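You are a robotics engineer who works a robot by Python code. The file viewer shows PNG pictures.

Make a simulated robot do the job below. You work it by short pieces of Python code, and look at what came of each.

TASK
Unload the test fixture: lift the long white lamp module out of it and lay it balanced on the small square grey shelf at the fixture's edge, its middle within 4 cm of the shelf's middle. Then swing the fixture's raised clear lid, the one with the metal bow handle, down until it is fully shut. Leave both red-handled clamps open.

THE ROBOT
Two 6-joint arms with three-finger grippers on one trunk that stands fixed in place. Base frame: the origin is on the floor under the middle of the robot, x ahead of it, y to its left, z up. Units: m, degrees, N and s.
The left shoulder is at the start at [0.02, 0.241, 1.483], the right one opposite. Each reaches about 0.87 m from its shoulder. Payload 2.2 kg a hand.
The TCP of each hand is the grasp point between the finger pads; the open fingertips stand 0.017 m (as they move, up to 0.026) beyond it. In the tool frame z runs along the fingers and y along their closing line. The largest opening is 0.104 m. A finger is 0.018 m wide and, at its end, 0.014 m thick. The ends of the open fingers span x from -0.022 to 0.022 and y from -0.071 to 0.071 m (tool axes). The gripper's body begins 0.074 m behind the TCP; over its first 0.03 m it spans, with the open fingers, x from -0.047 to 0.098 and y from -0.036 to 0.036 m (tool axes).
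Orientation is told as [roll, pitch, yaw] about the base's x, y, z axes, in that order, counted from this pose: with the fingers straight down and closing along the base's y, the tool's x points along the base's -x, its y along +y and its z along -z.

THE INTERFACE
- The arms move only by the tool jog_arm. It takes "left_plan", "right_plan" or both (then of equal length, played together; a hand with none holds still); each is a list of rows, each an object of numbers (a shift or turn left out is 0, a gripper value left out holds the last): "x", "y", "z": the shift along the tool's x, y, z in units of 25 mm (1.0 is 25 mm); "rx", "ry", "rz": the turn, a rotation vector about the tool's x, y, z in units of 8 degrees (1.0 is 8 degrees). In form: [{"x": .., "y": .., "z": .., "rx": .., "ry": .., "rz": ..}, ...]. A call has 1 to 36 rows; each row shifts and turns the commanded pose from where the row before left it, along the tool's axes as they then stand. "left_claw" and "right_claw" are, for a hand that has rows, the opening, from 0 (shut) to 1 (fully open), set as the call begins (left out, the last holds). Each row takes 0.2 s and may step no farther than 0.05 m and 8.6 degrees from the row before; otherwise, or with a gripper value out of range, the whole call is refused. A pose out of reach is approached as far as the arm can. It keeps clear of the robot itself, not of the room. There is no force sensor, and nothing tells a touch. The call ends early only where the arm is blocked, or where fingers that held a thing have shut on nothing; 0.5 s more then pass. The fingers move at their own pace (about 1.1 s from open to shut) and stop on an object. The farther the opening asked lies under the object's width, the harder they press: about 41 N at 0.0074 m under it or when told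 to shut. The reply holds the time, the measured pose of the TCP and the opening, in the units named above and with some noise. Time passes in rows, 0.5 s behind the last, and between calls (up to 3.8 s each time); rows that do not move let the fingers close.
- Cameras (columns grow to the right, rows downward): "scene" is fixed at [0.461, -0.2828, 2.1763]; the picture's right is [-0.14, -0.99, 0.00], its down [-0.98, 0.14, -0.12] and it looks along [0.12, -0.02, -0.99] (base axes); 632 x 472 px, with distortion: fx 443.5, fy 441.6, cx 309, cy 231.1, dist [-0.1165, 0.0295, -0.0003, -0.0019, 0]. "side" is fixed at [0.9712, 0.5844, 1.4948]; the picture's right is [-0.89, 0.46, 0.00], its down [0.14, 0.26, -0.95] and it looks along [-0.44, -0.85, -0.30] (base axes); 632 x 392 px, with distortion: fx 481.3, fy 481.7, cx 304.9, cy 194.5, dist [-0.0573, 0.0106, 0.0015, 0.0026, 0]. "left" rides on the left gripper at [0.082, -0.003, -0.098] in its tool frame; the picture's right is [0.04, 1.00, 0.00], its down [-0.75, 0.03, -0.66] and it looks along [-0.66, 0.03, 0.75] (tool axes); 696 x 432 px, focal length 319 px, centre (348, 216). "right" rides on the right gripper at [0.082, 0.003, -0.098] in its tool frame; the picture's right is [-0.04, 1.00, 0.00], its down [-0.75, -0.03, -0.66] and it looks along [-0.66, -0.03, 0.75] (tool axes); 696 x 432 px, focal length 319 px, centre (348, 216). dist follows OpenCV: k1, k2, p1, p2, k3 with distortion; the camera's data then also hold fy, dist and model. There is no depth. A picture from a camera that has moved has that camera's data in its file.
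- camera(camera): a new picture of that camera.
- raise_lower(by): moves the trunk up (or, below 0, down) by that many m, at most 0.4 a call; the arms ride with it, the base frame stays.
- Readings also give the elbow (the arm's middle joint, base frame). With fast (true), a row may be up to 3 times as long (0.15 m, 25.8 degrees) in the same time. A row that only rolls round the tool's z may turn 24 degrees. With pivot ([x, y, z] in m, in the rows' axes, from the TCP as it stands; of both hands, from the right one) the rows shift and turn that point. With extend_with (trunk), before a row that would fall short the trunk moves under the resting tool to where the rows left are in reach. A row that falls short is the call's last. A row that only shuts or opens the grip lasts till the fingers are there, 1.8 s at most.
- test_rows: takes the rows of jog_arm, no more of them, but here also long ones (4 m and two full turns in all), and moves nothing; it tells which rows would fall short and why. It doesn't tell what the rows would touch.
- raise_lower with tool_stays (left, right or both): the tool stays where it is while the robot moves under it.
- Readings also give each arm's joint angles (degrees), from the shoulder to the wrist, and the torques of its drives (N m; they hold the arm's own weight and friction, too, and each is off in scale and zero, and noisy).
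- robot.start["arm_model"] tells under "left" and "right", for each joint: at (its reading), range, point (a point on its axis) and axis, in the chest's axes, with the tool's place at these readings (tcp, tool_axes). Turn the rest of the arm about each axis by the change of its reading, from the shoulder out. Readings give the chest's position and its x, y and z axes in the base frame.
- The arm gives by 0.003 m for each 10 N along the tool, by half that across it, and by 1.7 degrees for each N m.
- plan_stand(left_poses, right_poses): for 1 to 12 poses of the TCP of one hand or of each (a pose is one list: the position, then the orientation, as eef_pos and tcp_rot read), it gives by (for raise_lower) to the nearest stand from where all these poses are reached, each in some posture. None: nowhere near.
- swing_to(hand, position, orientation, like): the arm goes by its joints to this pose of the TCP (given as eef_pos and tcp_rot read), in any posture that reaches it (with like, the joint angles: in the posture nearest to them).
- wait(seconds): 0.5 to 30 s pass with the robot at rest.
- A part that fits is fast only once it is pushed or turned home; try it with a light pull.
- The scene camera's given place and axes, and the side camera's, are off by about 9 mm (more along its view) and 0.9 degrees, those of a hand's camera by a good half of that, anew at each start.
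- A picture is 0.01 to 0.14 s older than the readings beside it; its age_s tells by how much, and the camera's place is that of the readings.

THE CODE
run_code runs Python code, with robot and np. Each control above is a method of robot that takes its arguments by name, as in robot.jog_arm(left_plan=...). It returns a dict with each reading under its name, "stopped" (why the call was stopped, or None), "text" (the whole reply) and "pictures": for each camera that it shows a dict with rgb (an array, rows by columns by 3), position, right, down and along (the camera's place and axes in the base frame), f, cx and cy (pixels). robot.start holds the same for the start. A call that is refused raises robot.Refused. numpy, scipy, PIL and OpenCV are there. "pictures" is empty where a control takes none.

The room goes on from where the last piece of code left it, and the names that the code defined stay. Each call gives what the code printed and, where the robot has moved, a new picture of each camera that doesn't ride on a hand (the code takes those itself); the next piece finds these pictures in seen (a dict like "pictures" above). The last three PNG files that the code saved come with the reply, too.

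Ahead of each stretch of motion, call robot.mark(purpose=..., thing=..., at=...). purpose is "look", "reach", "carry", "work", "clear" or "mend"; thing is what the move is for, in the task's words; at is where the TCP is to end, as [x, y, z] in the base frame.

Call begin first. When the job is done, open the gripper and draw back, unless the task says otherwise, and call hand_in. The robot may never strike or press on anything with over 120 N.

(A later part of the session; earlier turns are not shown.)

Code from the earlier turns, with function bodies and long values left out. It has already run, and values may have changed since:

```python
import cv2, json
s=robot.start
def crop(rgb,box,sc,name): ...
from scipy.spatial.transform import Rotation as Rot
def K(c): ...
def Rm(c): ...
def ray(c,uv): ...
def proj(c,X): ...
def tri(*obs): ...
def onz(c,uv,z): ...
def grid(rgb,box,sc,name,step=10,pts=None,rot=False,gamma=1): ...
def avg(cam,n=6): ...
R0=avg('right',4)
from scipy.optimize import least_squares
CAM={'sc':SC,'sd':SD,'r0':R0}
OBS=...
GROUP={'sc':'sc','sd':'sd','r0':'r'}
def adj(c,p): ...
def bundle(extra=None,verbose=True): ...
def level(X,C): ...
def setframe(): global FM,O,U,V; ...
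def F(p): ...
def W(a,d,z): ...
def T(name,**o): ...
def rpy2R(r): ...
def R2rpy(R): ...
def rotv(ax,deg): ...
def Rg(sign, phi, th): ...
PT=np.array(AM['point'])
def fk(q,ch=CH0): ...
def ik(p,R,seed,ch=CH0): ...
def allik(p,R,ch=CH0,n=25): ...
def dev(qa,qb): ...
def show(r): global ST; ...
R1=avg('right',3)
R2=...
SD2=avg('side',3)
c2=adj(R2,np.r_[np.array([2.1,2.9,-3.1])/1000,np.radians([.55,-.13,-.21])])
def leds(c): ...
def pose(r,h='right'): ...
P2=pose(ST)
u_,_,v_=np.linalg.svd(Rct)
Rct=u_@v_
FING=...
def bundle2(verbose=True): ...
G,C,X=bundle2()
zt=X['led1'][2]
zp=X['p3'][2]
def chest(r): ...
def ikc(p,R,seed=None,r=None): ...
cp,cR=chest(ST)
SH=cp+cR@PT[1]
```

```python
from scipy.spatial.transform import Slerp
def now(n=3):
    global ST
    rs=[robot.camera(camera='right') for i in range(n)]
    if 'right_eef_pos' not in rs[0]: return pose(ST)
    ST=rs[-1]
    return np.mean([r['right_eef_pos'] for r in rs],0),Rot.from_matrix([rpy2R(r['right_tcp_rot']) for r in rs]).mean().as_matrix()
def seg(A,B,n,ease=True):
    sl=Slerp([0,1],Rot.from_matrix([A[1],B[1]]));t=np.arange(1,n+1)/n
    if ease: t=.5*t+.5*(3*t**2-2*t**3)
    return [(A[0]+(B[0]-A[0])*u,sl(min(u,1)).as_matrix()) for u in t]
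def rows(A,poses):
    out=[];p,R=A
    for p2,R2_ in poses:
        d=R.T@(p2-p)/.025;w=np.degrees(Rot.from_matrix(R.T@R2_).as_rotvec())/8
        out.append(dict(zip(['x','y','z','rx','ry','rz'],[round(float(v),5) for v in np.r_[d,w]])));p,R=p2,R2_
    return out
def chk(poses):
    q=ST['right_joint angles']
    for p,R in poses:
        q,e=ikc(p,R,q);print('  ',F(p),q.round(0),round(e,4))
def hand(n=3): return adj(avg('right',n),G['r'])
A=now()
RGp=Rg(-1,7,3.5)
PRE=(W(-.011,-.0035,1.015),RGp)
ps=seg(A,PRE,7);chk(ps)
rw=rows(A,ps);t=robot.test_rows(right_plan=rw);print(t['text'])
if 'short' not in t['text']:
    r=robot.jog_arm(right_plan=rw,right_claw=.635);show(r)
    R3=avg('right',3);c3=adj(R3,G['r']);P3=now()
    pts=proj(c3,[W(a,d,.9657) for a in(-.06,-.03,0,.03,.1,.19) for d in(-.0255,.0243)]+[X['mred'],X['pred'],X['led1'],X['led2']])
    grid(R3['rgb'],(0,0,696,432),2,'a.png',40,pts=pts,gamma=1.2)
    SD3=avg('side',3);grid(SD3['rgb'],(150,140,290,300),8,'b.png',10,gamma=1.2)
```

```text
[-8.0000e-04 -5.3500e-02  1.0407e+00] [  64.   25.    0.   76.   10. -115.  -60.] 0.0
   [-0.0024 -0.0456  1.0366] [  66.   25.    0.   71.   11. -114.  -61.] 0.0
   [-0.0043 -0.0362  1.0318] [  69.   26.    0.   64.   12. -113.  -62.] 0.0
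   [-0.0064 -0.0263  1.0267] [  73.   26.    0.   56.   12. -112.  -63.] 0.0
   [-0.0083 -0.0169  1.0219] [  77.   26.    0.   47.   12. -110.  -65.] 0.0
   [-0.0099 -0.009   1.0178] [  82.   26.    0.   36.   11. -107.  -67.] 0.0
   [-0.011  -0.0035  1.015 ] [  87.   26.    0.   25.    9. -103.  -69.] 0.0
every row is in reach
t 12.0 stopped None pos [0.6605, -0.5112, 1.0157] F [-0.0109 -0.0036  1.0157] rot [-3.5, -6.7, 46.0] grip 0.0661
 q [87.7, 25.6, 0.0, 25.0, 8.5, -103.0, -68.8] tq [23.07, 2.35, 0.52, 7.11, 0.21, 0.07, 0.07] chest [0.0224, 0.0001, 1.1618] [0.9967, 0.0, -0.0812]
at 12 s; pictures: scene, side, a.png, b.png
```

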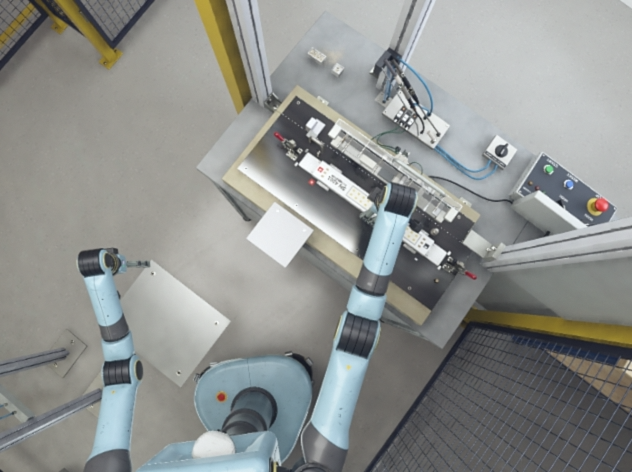

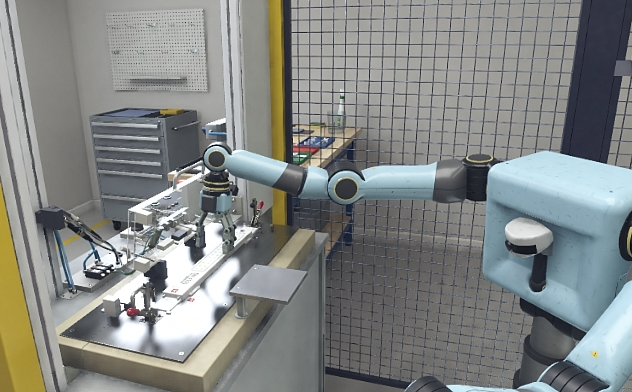

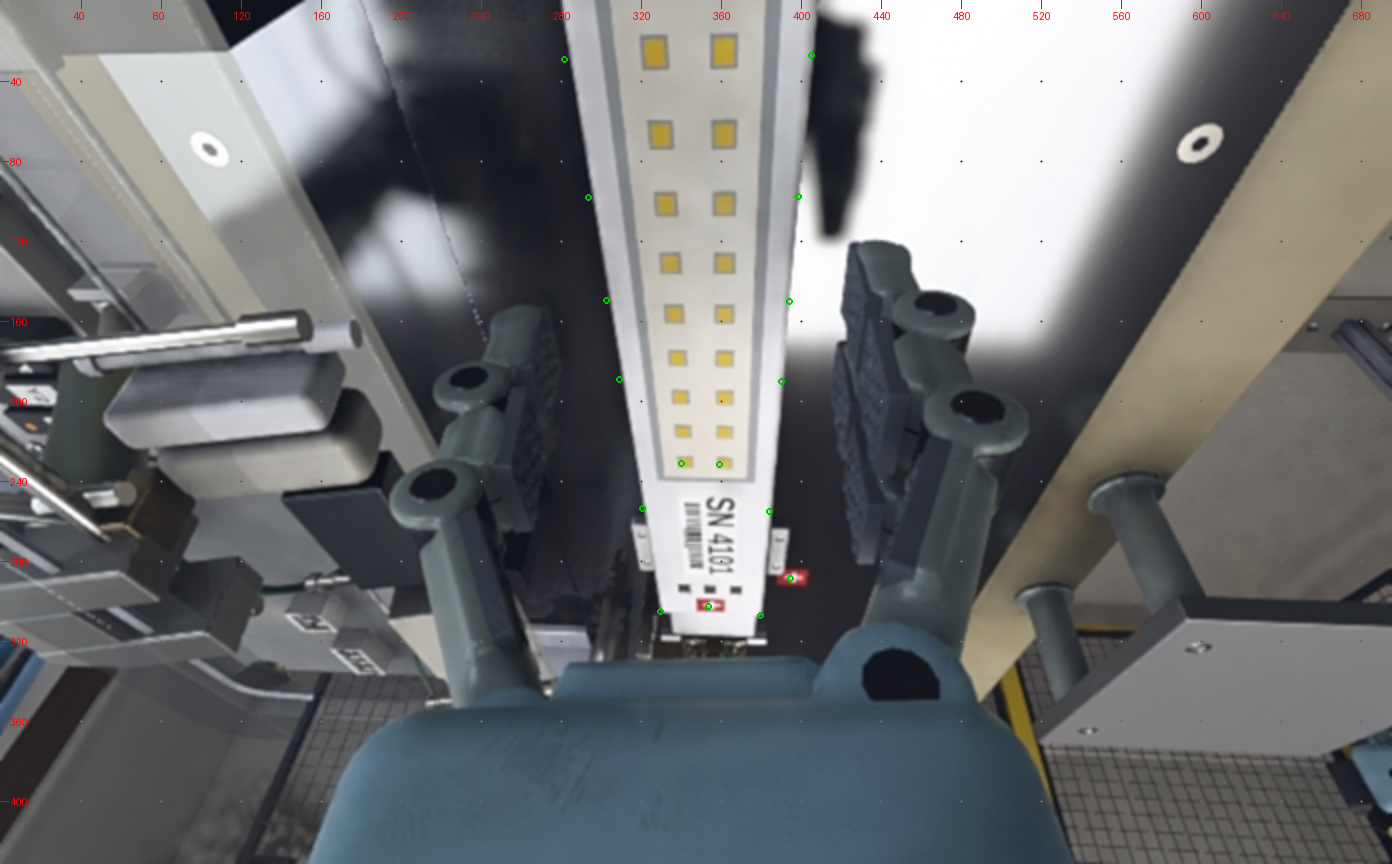

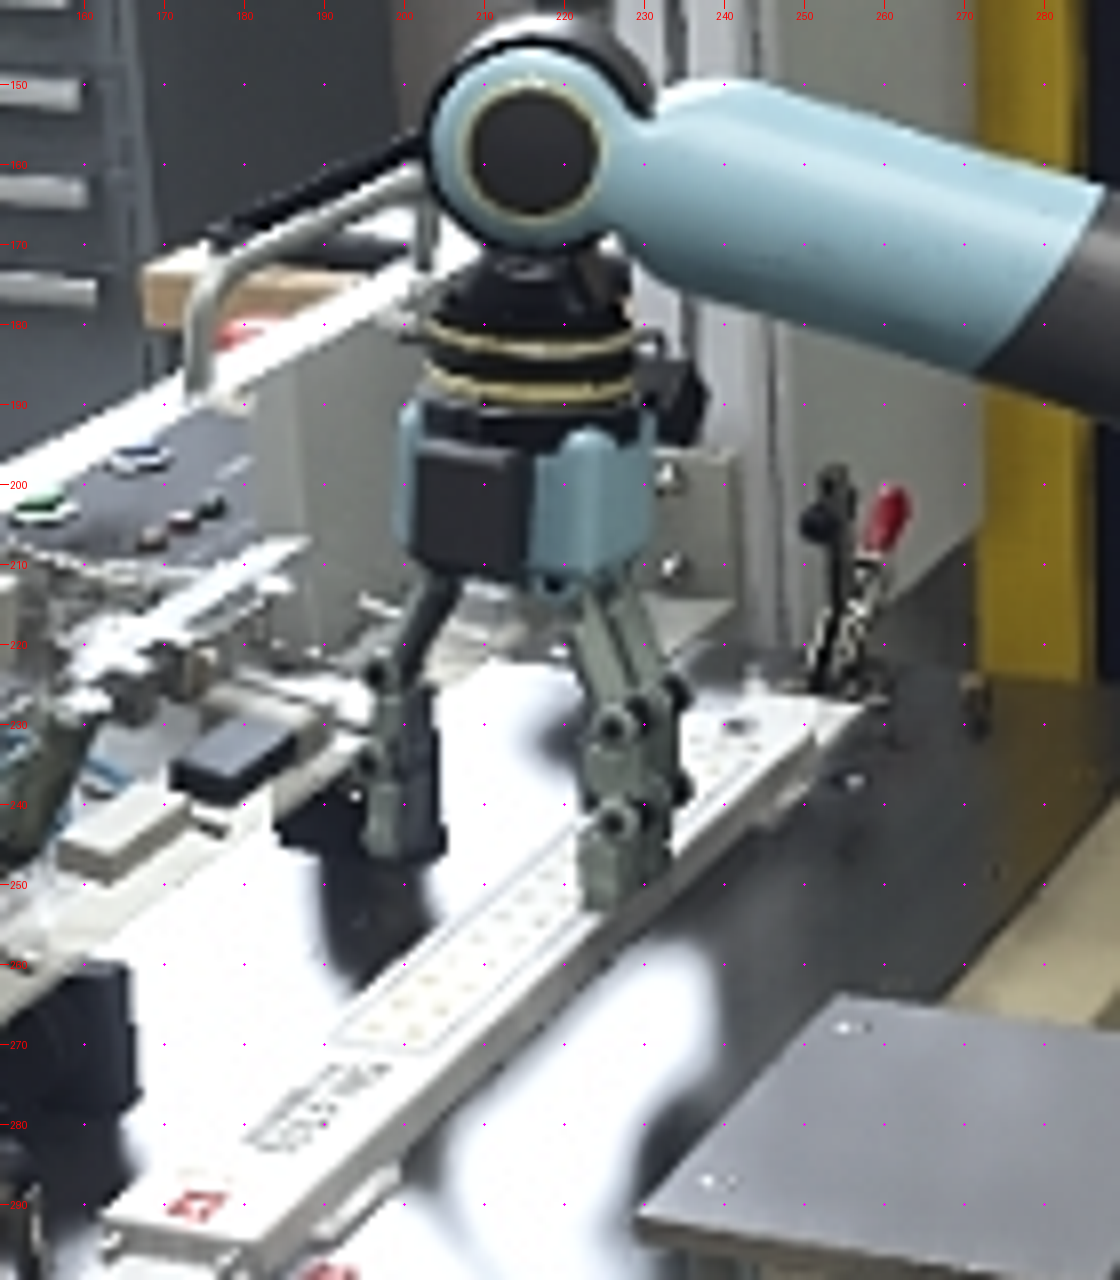

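```python
def toolpt(c,Pz,uv,x):
    o,v=ray(c,uv);o=Pz[1].T@(o-Pz[0]);v=Pz[1].T@v;return (o+v*(x-o[0])/v[0]).round(4)
print('open',toolpt(C['r2'],P2,(217,162.5),.009),toolpt(C['r2'],P2,(486,125.5),.022),toolpt(C['r2'],P2,(184,202.8),.0075),toolpt(C['r2'],P2,(524.6,161.8),.0206))
print('now',toolpt(c3,P3,(271,152.5),.009),toolpt(c3,P3,(424.5,121),.022),toolpt(c3,P3,(453,125),.022),toolpt(c3,P3,(233.5,188.3),.0075),toolpt(c3,P3,(467.3,151.5),.0206))
CAM['r3']=R3;GROUP['r3']='r'
for n,uv in dict(mred=(355,302),pred=(396,288.2),led1=(341.8,230.5),led2=(361.5,231),p3=(599.5,71.3),s2=(598.3,323.3),s1=(543.3,364.8),shB=(591.8,309.3)).items(): OBS[n]['r3']=uv
G,C,X=bundle2()
for n in ['mred','mblk','p2','p3','shA','shB','shC','shD','s1','s2','led1','led2']: print(n,F(X[n]),{k:np.round(proj(C[k],X[n])[0]-uv,1).tolist() for k,uv in OBS[n].items()})
```

```text
open [ 0.009  -0.0577  0.0179] [0.022 0.058 0.018] [ 0.0075 -0.0631 -0.0083] [ 0.0206  0.0635 -0.0077]
now [ 0.009  -0.035   0.0273] [0.022  0.0338 0.0265] [0.022  0.0447 0.0218] [ 0.0075 -0.0463  0.0025] [0.0206 0.0457 0.0029]
cost 28.28201758166225 kk [ 0.0077  0.0131  0.0633  0.0538 -0.0089 -0.0374] [-0.4 -0.4  0.   0.1 -0.1  0.3  0.1 -0.1  0.6 -0.2 -0.1 -0.2  0.3  0.1
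 -0.4 -0.2  0.5  0.4 -0.2  0.4 -0.2 -0.   0.3 -0.3  1.1  0.1 -1.4  0.3]
r [-0.9  2.7 -6.2] [ 0.78 -0.14 -0.06]
sc [ 5.3 -4.1  5.4] [-1.17 -0.43  0.16]
sd [ 3.4  6.2 -5.1] [ 0.65  0.12 -0.59]
mred [ 1.816e-01 -4.000e-04  9.665e-01] {'sc': [-0.1, 0.1], 'sd': [0.1, 0.2], 'r0': [0.1, -0.2], 'r1': [-0.2, -0.2], 'r2': [-0.1, 0.1], 'r3': [-0.1, 0.1]}
mblk [-1.823e-01 -4.000e-04  9.663e-01] {'sc': [-0.1, 0.1], 'sd': [0.3, 0.1], 'r0': [-0.1, 0.3]}
p2 [ 0.1761 -0.1201  0.9498] {'sc': [-0.1, 0.1], 'sd': [-0.3, -0.0], 'r0': [0.1, -0.1], 'r1': [0.2, 0.0], 'r2': [-0.0, -0.1]}
p3 [-0.034  -0.1198  0.9499] {'sc': [0.2, 0.1], 'r0': [-0.0, 0.0], 'r2': [0.2, 0.0], 'r3': [-0.2, -0.0]}
shA [ 0.2218 -0.1561  1.0101] {'sc': [-0.7, -0.2], 'sd': [-0.0, -0.0], 'r0': [-0.5, -0.4]}
shB [ 0.0907 -0.1552  1.0101] {'sc': [0.0, -0.3], 'sd': [-0.2, 0.2], 'r0': [0.2, 0.3], 'r1': [-0.4, -0.1], 'r2': [0.1, -0.3], 'r3': [0.4, -0.1]}
shC [ 0.0901 -0.2796  1.0091] {'sc': [0.5, 0.2], 'sd': [0.0, -0.1], 'r0': [0.1, 0.2], 'r1': [0.1, 0.4]}
shD [ 0.2208 -0.2804  1.0096] {'sc': [-0.2, 0.3], 'sd': [-0.1, -0.1], 'r1': [-0.1, -0.1]}
s1 [ 0.1997 -0.1697  1.0108] {'sc': [0.1, -0.5], 'sd': [0.5, -0.1], 'r0': [0.2, 0.5], 'r1': [-0.0, -0.1], 'r3': [0.1, -0.3]}
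s2 [ 0.1108 -0.1695  1.0104] {'sc': [0.3, -0.4], 'sd': [0.2, 0.4], 'r0': [-0.2, 0.3], 'r2': [0.3, 0.0], 'r3': [0.0, 0.1]}
led1 [0.0711 0.007  0.9663] {'sc': [0.1, -0.0], 'r0': [-0.1, -0.2], 'r1': [0.0, -0.0], 'r2': [0.1, -0.0], 'r3': [-0.1, 0.2]}
led2 [ 0.0708 -0.0069  0.9665] {'sc': [-0.2, 0.1], 'r0': [-0.1, -0.2], 'r1': [-0.0, -0.1], 'r2': [0.1, 0.0], 'r3': [-0.3, 0.1]}
at 12 s; pictures: none, as the robot has not moved
```

```python
A=now()
GR=(W(-.009,-.002,.983),RGp)
ps=seg(A,GR,4);chk(ps)
r=robot.jog_arm(right_plan=rows(A,ps));show(r)
if r['stopped'] is None and abs(r['right_eef_pos'][2]-.983)<.002:
    r=robot.jog_arm(right_plan=[{}],right_claw=.38);show(r)
c4=hand();P4=now();print(F(P4[0]),R2rpy(P4[1]),ST['right_grip_width'])
grid(c4['rgb'],(0,0,696,432),2,'a.png',40,gamma=1.1)
SD4=avg('side',3);grid(SD4['rgb'],(140,170,290,325),8,'b.png',10,gamma=1.2)
```

```text
[-0.0105 -0.0032  1.0091] [  87.   26.    0.   25.    9. -102.  -69.] 0.0
   [-0.0099 -0.0028  0.9994] [  86.   26.    0.   25.    9. -102.  -69.] 0.0
   [-0.0094 -0.0023  0.9896] [  85.   26.    0.   26.   10. -101.  -68.] 0.0
   [-0.009 -0.002  0.983] [  84.   26.    0.   26.   10. -100.  -68.] 0.0
t 13.1 stopped None pos [0.6631, -0.5101, 0.984] F [-0.0083 -0.0025  0.984 ] rot [-3.6, -6.8, 45.5] grip 0.0661
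 q [84.6, 25.7, 0.0, 25.0, 9.7, -100.1, -68.2] tq [21.5, 2.95, 0.31, 6.24, 0.07, -0.22, 0.1] chest [0.0222, 0.0003, 1.1619] [0.9967, 0.0, -0.081]
t 13.9 stopped None pos [0.6625, -0.5097, 0.9847] F [-0.0084 -0.0032  0.9847] rot [-3.5, -6.8, 45.4] grip 0.0496
 q [84.8, 25.6, 0.0, 24.7, 9.6, -100.2, -68.1] tq [21.43, 2.95, 0.45, 5.55, -0.17, 0.28, 0.01] chest [0.0219, 0.0006, 1.1619] [0.9967, 0.0001, -0.0807]
[-0.0084 -0.0032  0.9847] [-3.5 -6.8 45.4] 0.0496
at 14 s; pictures: scene, side, a.png, b.png
```

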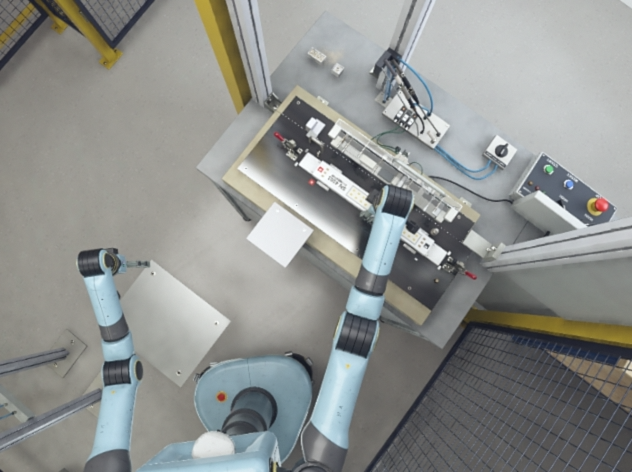

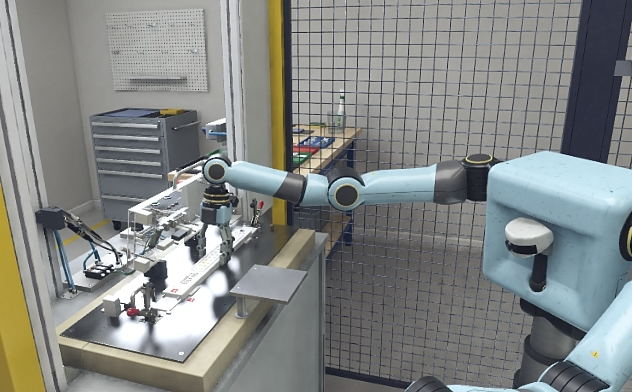

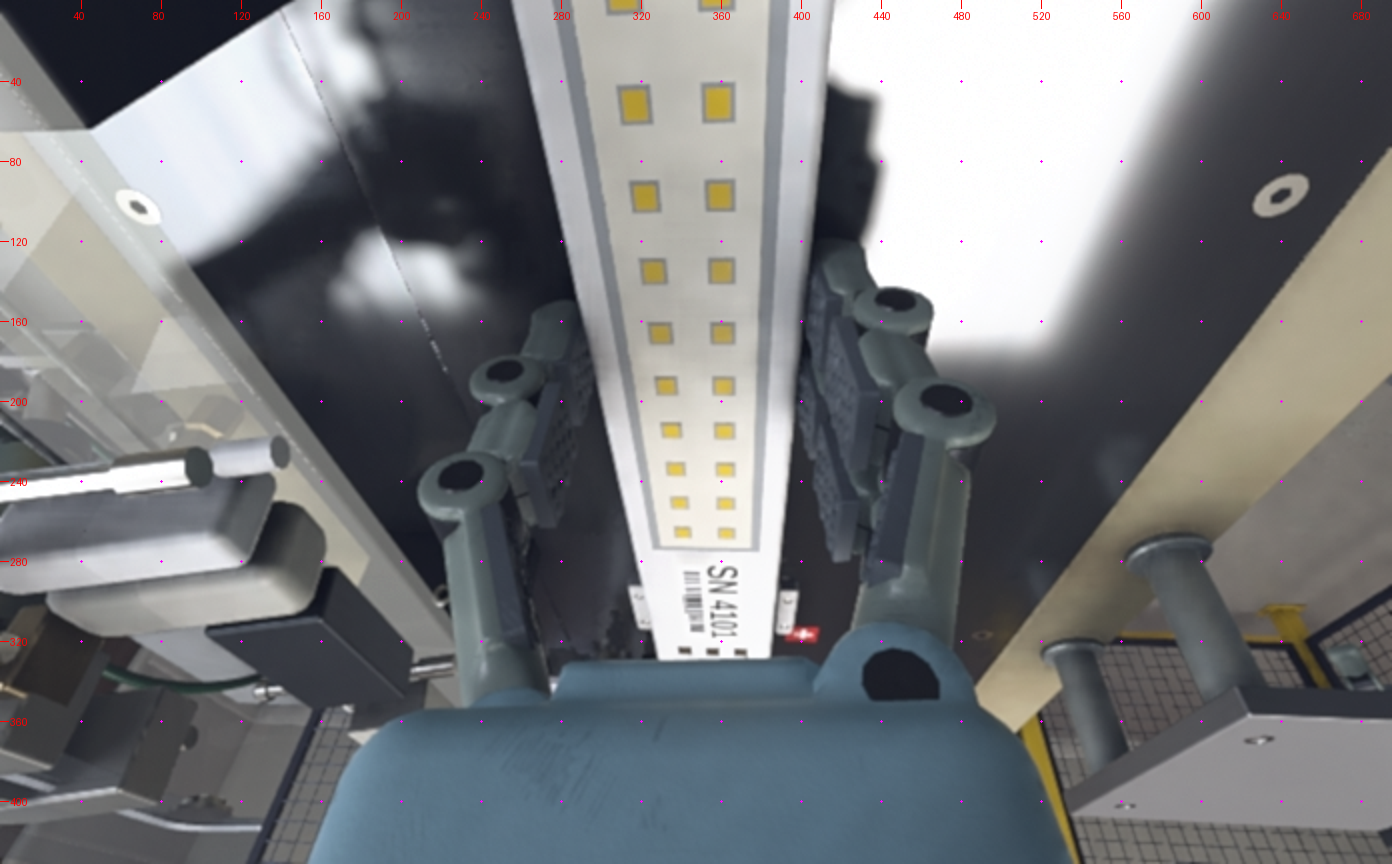

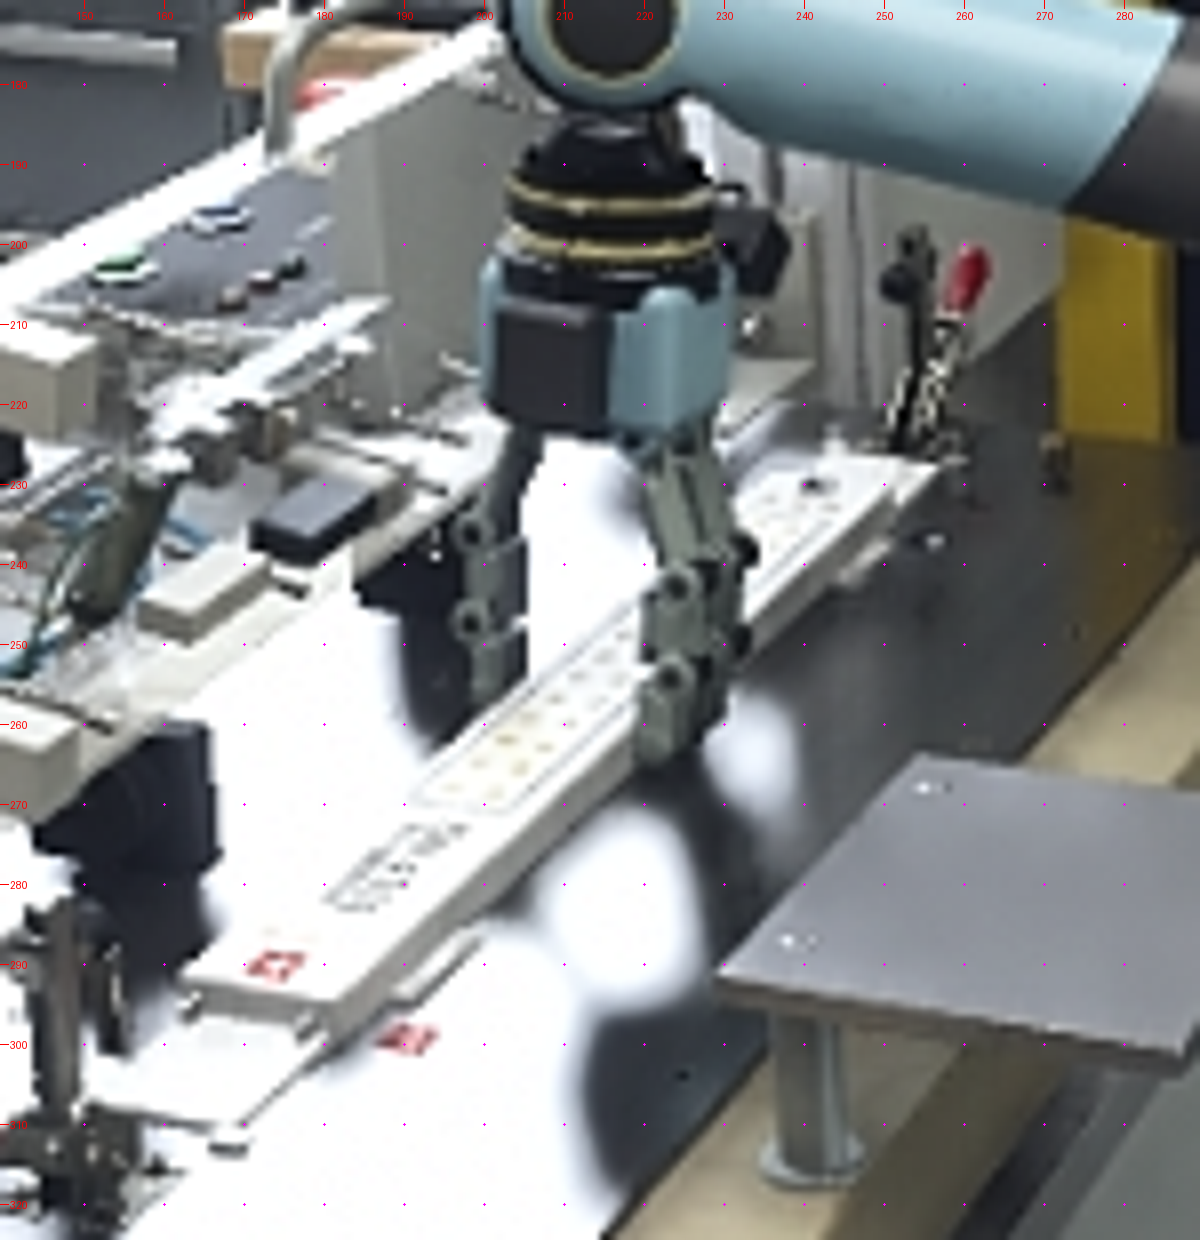

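```python
T('spindle R',r0=(195,100),sd=(251.5,205))
T('spindle L',r1=(407,157),sd=(151,284))
SHC=np.mean([X[n] for n in['shA','shB','shC','shD']],0);print('shelf',F(SHC),SHC)
robot.mark(purpose='carry',thing='long white lamp module',at=W(.148,-.22,1.045).round(3).tolist())
A=now()
ps=seg(A,(W(-.008,-.003,1.015),A[1]),4);chk(ps)
r=robot.jog_arm(right_plan=rows(A,ps));show(r)
c5=hand();P5=now()
grid(c5['rgb'],(0,0,696,432),2,'a.png',40,gamma=1.1)
SD5=avg('side',3);grid(SD5['rgb'],(130,170,290,330),8,'b.png',10,gamma=1.2)
print(leds(c4));print(leds(c5))
```

```text
spindle R [-2.5750e-01 -4.0000e-04  1.0179e+00] [ 0.489 -0.689  1.018] [array([ 0.1, -0.2]), array([-0.1, -0.1])]
spindle L [ 2.5820e-01 -3.0000e-04  1.0214e+00] [ 0.852 -0.322  1.021] [array([-0.2,  0.1]), array([0.1, 0.1])]
shelf [ 0.1559 -0.2179  1.0097] [ 0.62573074 -0.24190334  1.00971886]
   [-0.0083 -0.0031  0.9909] [  85.   26.    0.   25.    9. -101.  -68.] 0.0
   [-0.0082 -0.0031  0.9998] [  87.   26.    0.   24.    9. -101.  -68.] 0.0
   [-0.0081 -0.003   1.0088] [  88.   25.    0.   23.    8. -101.  -68.] 0.0
   [-0.008 -0.003  1.015] [  89.   25.    0.   22.    8. -101.  -68.] 0.0
t 15.0 stopped None pos [0.6632, -0.5118, 1.0131] F [-0.0094 -0.0012  1.0131] rot [-3.4, -6.8, 45.4] grip 0.0496
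 q [89.4, 25.4, 0.0, 21.3, 7.6, -100.8, -68.6] tq [24.27, 1.55, 0.36, 7.12, 0.05, 0.17, 0.05] chest [0.0224, 0.0001, 1.1619] [0.9967, 0.0, -0.0811]
[([335.1, 215.4], 36), ([361.6, 215.4], 42), ([337.3, 234.3], 36), ([362.0, 234.6], 36), ([339.4, 251.0], 27), ([362.5, 251.5], 24), ([341.1, 266.1], 24), ([362.6, 266.4], 21)]
[([360.6, 193.2], 29), ([335.3, 215.3], 40), ([361.6, 215.4], 42), ([337.3, 234.3], 36), ([362.0, 234.6], 36), ([339.4, 251.0], 27), ([362.5, 251.5], 24), ([340.8, 265.9], 25), ([362.6, 266.4], 21)]
at 15 s; pictures: scene, side, a.png, b.png
```

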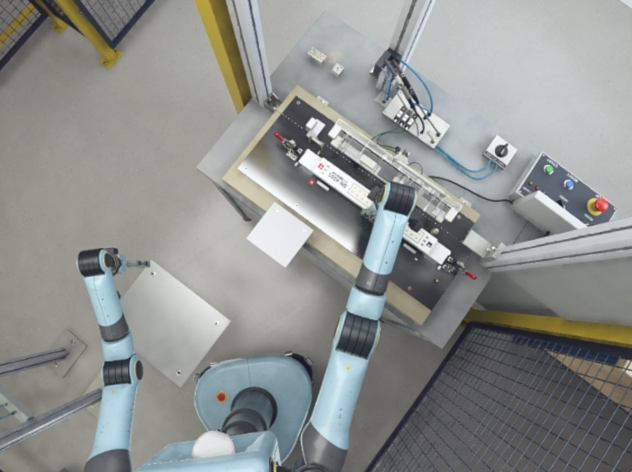

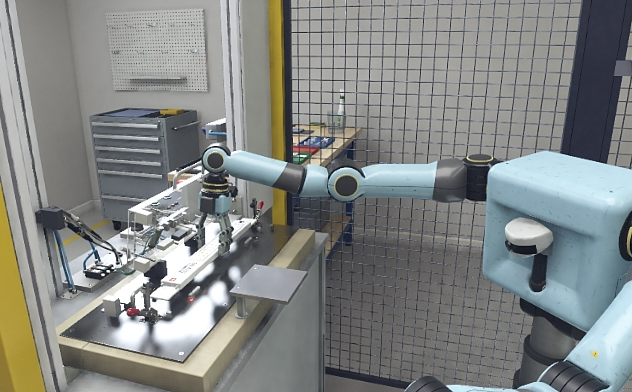

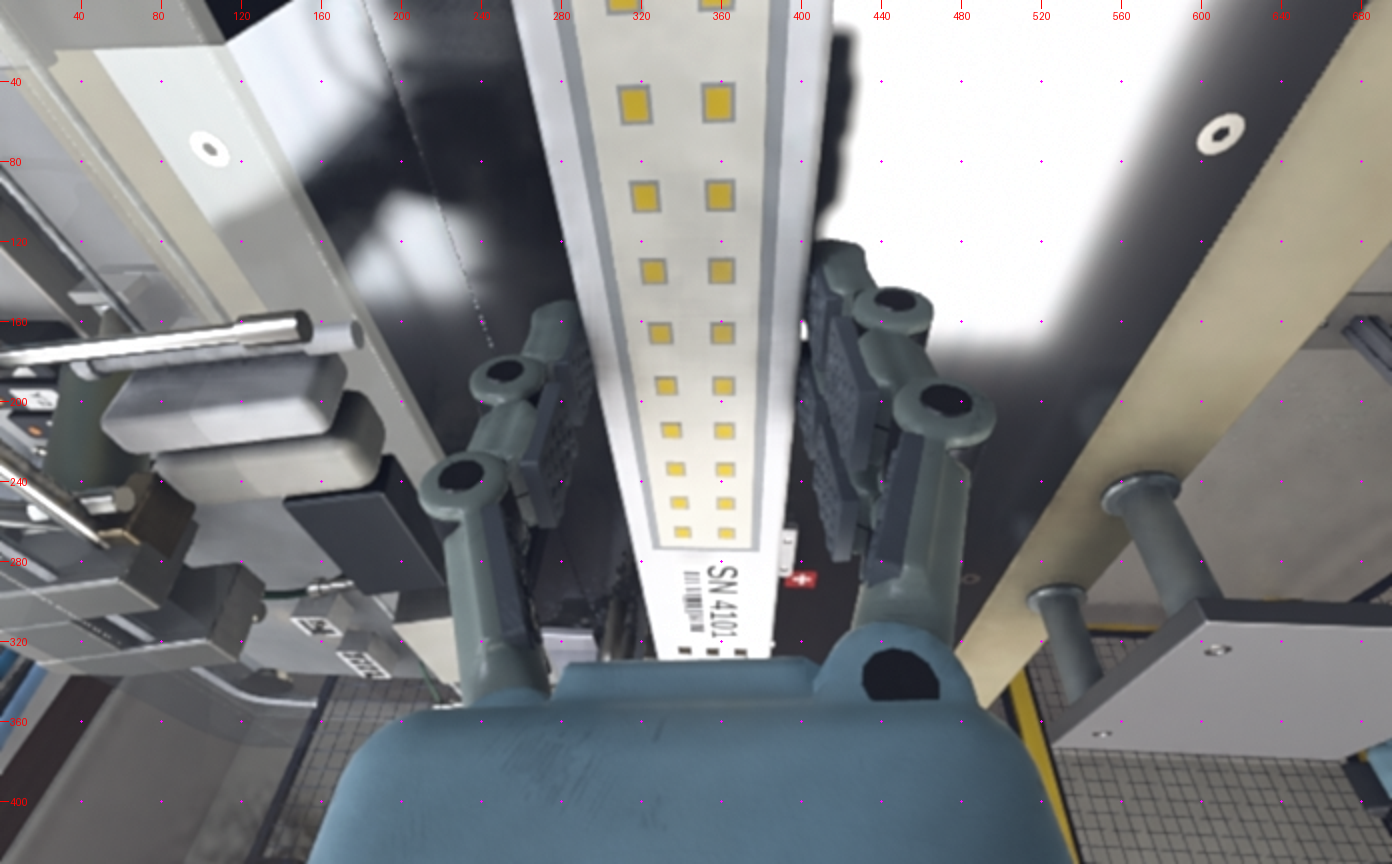

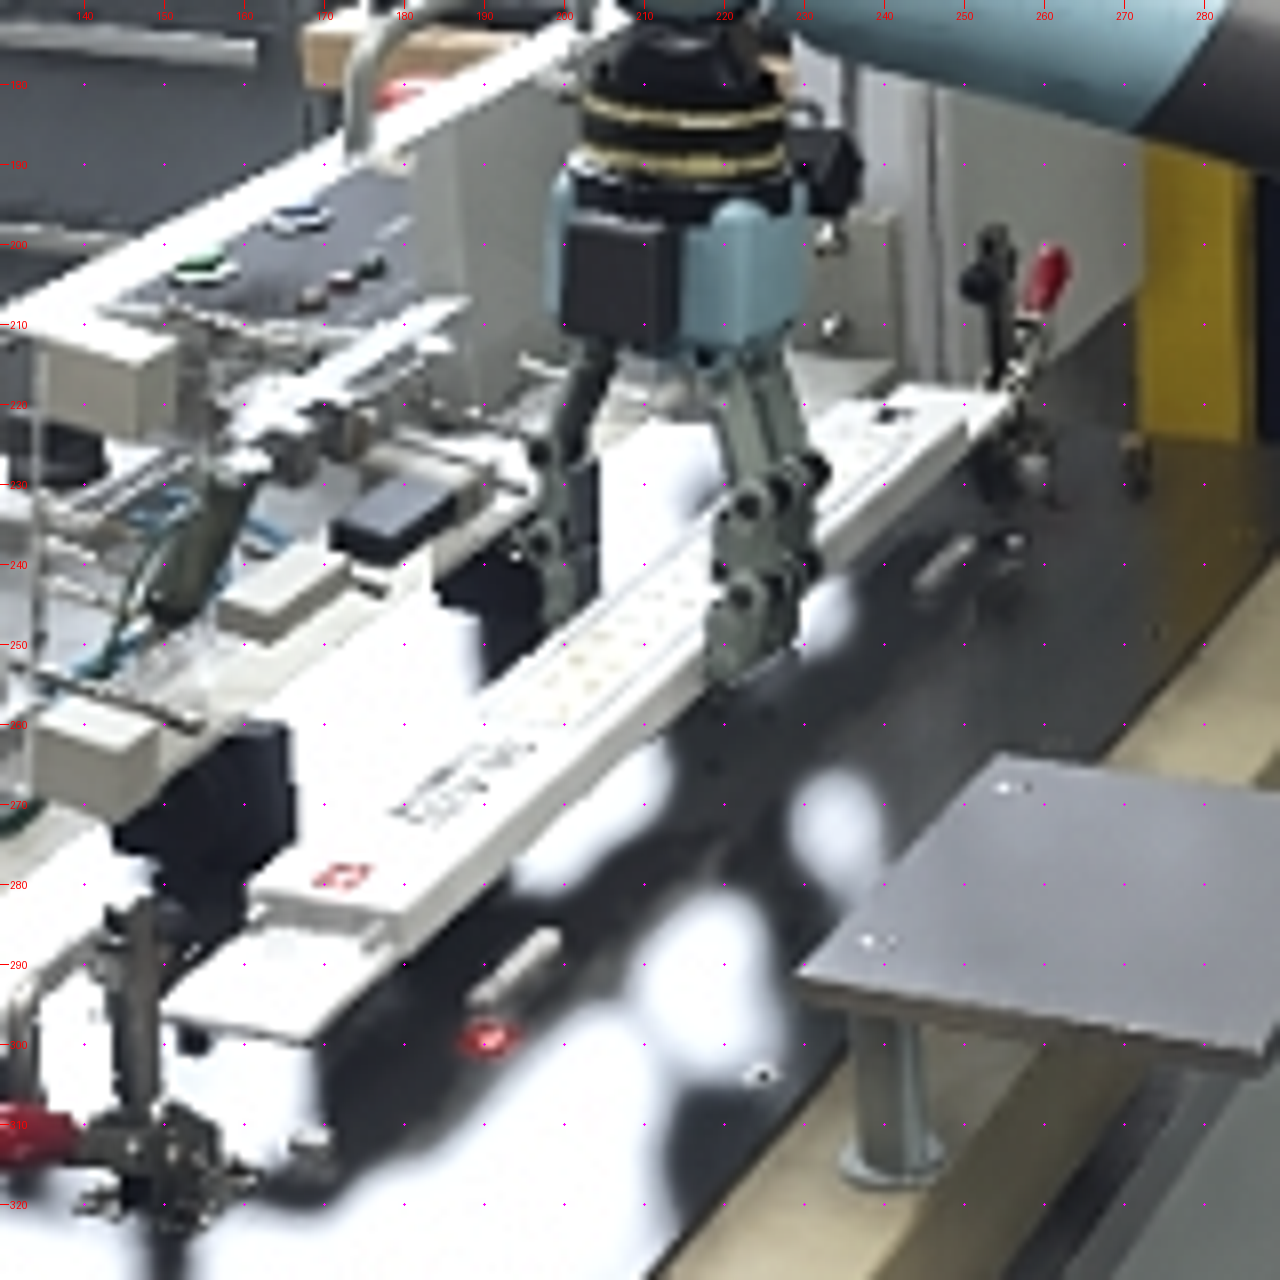

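```python
A=now()
RL=P4[1]   # hand orientation in which the module lies level
ps=seg(A,(W(-.008,-.042,1.07),RL),5);chk(ps)
rw=rows(A,ps);t=robot.test_rows(right_plan=rw);print(t['text'])
if 'short' not in t['text']:
    r=robot.jog_arm(right_plan=rw);show(r)
    if r['stopped'] is None and r['right_grip_width']>.048:
        r=robot.raise_lower(by=.18,tool_stays='right');show(r)
c6=hand();print(leds(c6))
grid(c6['rgb'],(0,0,696,432),2,'a.png',40,gamma=1.1)
```

```text
[-0.0092 -0.0074  1.0217] [  87.   26.    0.   28.    9. -105.  -68.] 0.0
   [-0.0089 -0.0165  1.0345] [  85.   26.    0.   34.   10. -109.  -66.] 0.0
   [-0.0085 -0.0267  1.0486] [  83.   26.    0.   40.   11. -114.  -65.] 0.0
   [-0.0082 -0.0358  1.0614] [  86.   25.    0.   38.   10. -115.  -65.] 0.0499
   [-0.008 -0.042  1.07 ] [  90.   24.    0.   31.    8. -115.  -66.] 0.0971
right hand would fall short: row 4, 5 (row 4: joint 5 at its end (1 is at the shoulder); short by 0.008 m and 0.0 degrees; the last pose is in reach with the trunk moved by 0.05 m; with extend_with the robot looks for a place from which the rows are in reach)
[([359.9, 193.0], 11), ([335.3, 215.3], 40), ([361.6, 215.4], 42), ([337.3, 234.3], 36), ([362.0, 234.6], 36), ([339.4, 251.0], 27), ([362.5, 251.5], 24), ([340.8, 265.9], 25), ([362.6, 266.4], 21)]
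at 15 s; pictures: scene, side, a.png
```

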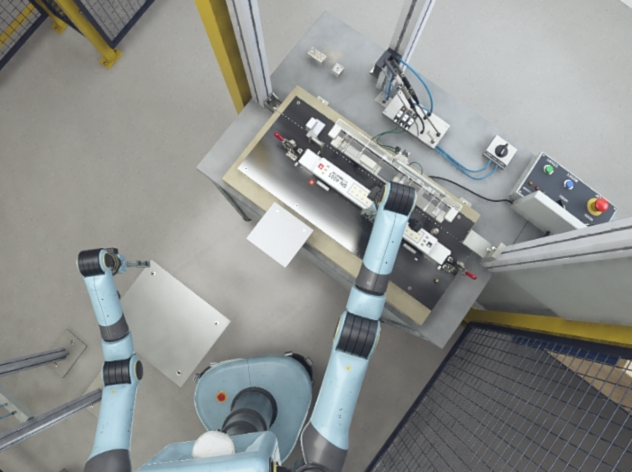

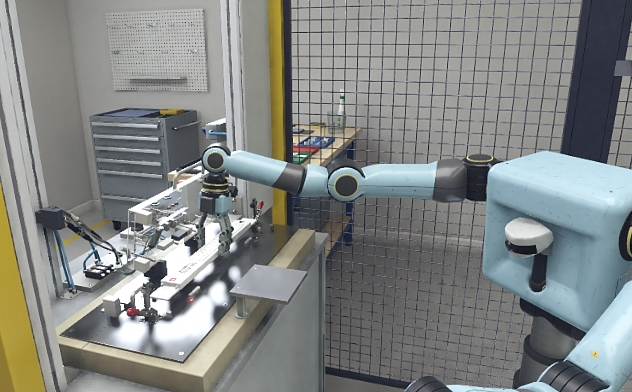

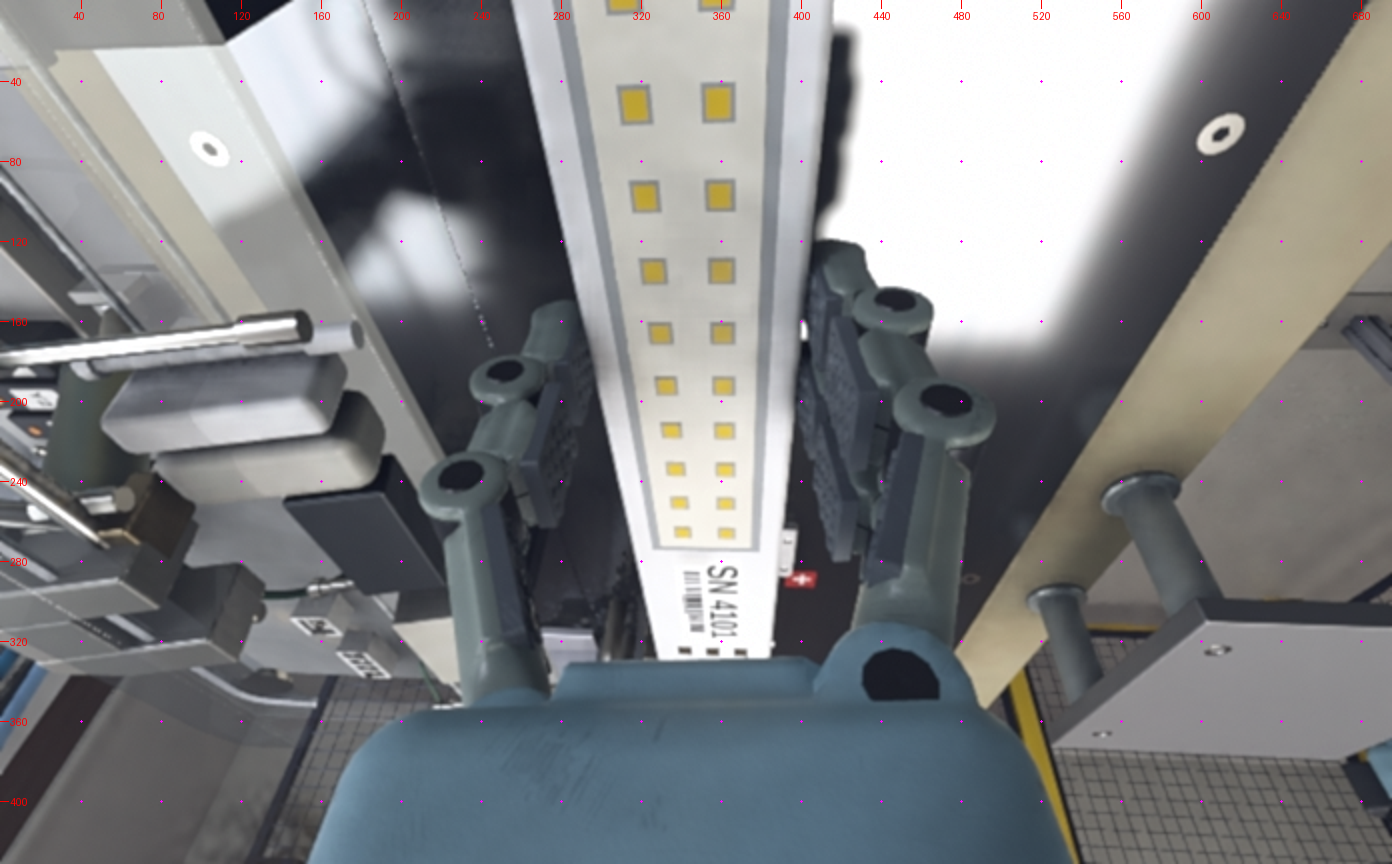

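```python
MID=(W(-.008,-.036,1.024),RL)
chk([MID])
off=P4[0]-W(-.0004,-.0004,.9498)   # TCP relative to the middle of the module's underside
PL=SHC+off;print('place',F(PL))
for up,cx in [(.16,.008),(.18,.007),(.2,.005),(.22,.004)]:
    ch=np.array([cx,0,1.162+up]);print(up)
    for nm,p in [('mid',MID[0]),('over',PL+[0,0,.025]),('way',W(.06,-.16,1.07)),('way2',W(.1,-.19,1.07)),('way3',W(.1,-.14,1.07)),('place',PL)]:
        q,e=ik(p,RL,[70,20,0,50,5,-100,-60],ch);print('  ',nm,q.round(0),round(e,4))
```

```text
[-0.008 -0.036  1.024] [  77.   26.    0.   47.   14. -115.  -63.] 0.0
place [ 0.1478 -0.2206  1.0446]
0.16
   mid [ 62.  25.   0.  38.  16. -95. -64.] 0.0
   over [  49.    2.    0.   75.    4. -115.  -44.] 0.0516
   way [  47.   16.    0.   78.   18. -115.  -47.] 0.0605
   way2 [  47.   10.    0.   79.   12. -115.  -45.] 0.0803
   way3 [  56.   12.    0.   62.   11. -111.  -50.] 0.0
   place [  48.    2.    0.   73.    4. -114.  -45.] 0.0
0.18
   mid [ 61.  24.   0.  35.  16. -92. -65.] 0.0
   over [  49.    2.    0.   72.    4. -114.  -45.] 0.0
   way [  47.   15.    0.   75.   15. -115.  -48.] 0.0
   way2 [  47.    9.    0.   75.   10. -115.  -46.] 0.0112
   way3 [  54.   11.    0.   61.   11. -108.  -50.] 0.0
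   place [  47.    2.    0.   71.    4. -111.  -45.] 0.0
0.2
   mid [ 62.  24.   0.  30.  16. -88. -66.] 0.0
   over [  48.    2.    0.   71.    4. -111.  -45.] 0.0
   way [  46.   15.    0.   73.   15. -112.  -49.] 0.0
   way2 [  46.    9.    0.   74.   10. -113.  -47.] 0.0
   way3 [  53.   11.    0.   59.   11. -106.  -50.] 0.0
   place [  46.    2.    0.   69.    4. -108.  -45.] 0.0
0.22
   mid [ 64.  23.   0.  24.  15. -83. -67.] 0.0
   over [  46.    2.    0.   69.    4. -109.  -45.] 0.0
   way [  44.   15.    0.   72.   15. -109.  -49.] 0.0
   way2 [  45.    8.    0.   72.   10. -110.  -47.] 0.0
   way3 [  52.   11.    0.   57.   10. -103.  -51.] 0.0
   place [  45.    2.    0.   68.    4. -105.  -45.] 0.0
at 15 s; pictures: none, as the robot has not moved
```

```python
from scipy.special import comb
def bez(ctrl,n,ease=True):
    ctrl=np.array(ctrl);m=len(ctrl)-1;tt=np.linspace(0,1,400)
    B=sum(np.outer(comb(m,i)*tt**i*(1-tt)**(m-i),ctrl[i]) for i in range(m+1))
    L=np.r_[0,np.cumsum(np.linalg.norm(np.diff(B,axis=0),axis=1))];u=np.arange(1,n+1)/n
    if ease: u=.3*u+.7*(3*u**2-2*u**3)
    return np.array([np.interp(u*L[-1],L,B[:,k]) for k in range(3)]).T,u
def go(poses,claw=None,A=None):
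    A=A or now();rw=rows(A,poses);t=robot.test_rows(right_plan=rw)
    if 'short' in t['text']: raise RuntimeError(t['text'])
    r=robot.jog_arm(right_plan=rw,**({} if claw is None else {'right_claw':claw}));show(r)
    if r['stopped']: raise RuntimeError(r['stopped'])
    return r
A=now()
r=go(seg(A,(W(-.008,-.032,1.021),RL),3))
assert r['right_grip_width']>.048
r=robot.raise_lower(by=.2,tool_stays='right');show(r)
assert r['stopped'] is None and r['right_grip_width']>.048
A=now()
pts,u=bez([A[0],W(-.008,-.08,1.085),W(.07,-.13,1.08),PL+[0,0,.045],PL+[0,0,.012]],13)
print([F(p).round(3).tolist() for p in pts])
r=go([(p,RL) for p in pts])
c6=hand();P6=now();print(leds(c6))
grid(c6['rgb'],(0,0,696,432),2,'a.png',40,gamma=1.3,pts=proj(c6,[X[n] for n in['shA','shB','shC','shD','s1','s2']]))
SD6=avg('side',3);grid(SD6['rgb'],(180,190,350,350),7,'b.png',10,gamma=1.2)
```

```text
t 16.0 stopped None pos [0.6437, -0.4868, 1.0204] F [-0.0054 -0.0327  1.0204] rot [-3.5, -6.9, 45.4] grip 0.0496
 q [77.6, 25.7, 0.0, 45.8, 13.6, -113.9, -63.4] tq [24.08, 3.7, 0.54, 6.75, 0.17, 0.18, 0.03] chest [0.0224, 0.0001, 1.1618] [0.9967, 0.0, -0.0812]
t 19.4 stopped None pos [0.6418, -0.4875, 1.0199] F [-0.0072 -0.0335  1.0199] rot [-3.5, -6.8, 45.5] grip 0.0496
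 q [65.3, 23.3, 0.0, 24.5, 14.5, -85.1, -66.5] tq [23.6, 4.26, 0.53, 7.79, 0.11, 0.21, 0.06] chest [0.0026, -0.0, 1.3623] [1.0, 0.0, -0.0099]
[[-0.007, -0.039, 1.028], [-0.004, -0.049, 1.039], [0.002, -0.063, 1.051], [0.014, -0.08, 1.062], [0.031, -0.099, 1.07], [0.049, -0.119, 1.075], [0.069, -0.139, 1.078], [0.089, -0.158, 1.08], [0.107, -0.177, 1.079], [0.123, -0.194, 1.077], [0.136, -0.208, 1.072], [0.145, -0.218, 1.065], [0.148, -0.221, 1.057]]
t 22.3 stopped None pos [0.6197, -0.2454, 1.0567] F [ 0.1491 -0.2197  1.0567] rot [-3.6, -6.7, 45.4] grip 0.0496
 q [47.9, 1.4, 0.0, 69.4, 3.6, -109.5, -44.8] tq [22.56, 1.16, 0.3, 7.57, 0.15, 0.17, 0.06] chest [0.0028, 0.0001, 1.3621] [0.9999, 0.0, -0.0102]
[([311.2, 1.9], 61), ([357.5, 1.0], 40), ([317.0, 52.2], 178), ([358.5, 51.2], 180), ([322.2, 98.4], 123), ([359.4, 97.4], 119), ([326.3, 135.6], 84), ([360.1, 135.1], 76), ([329.8, 166.5], 61), ([360.7, 166.6], 57), ([332.6, 192.9], 50), ([361.5, 193.0], 52), ([335.2, 214.9], 40), ([361.9, 215.4], 38), ([337.5, 234.2], 26), ([362.3, 234.5], 22), ([339.3, 251.0], 13), ([362.3, 251.4], 17), ([341.2, 266.0], 10)]
at 22 s; pictures: scene, side, a.png, b.png
```

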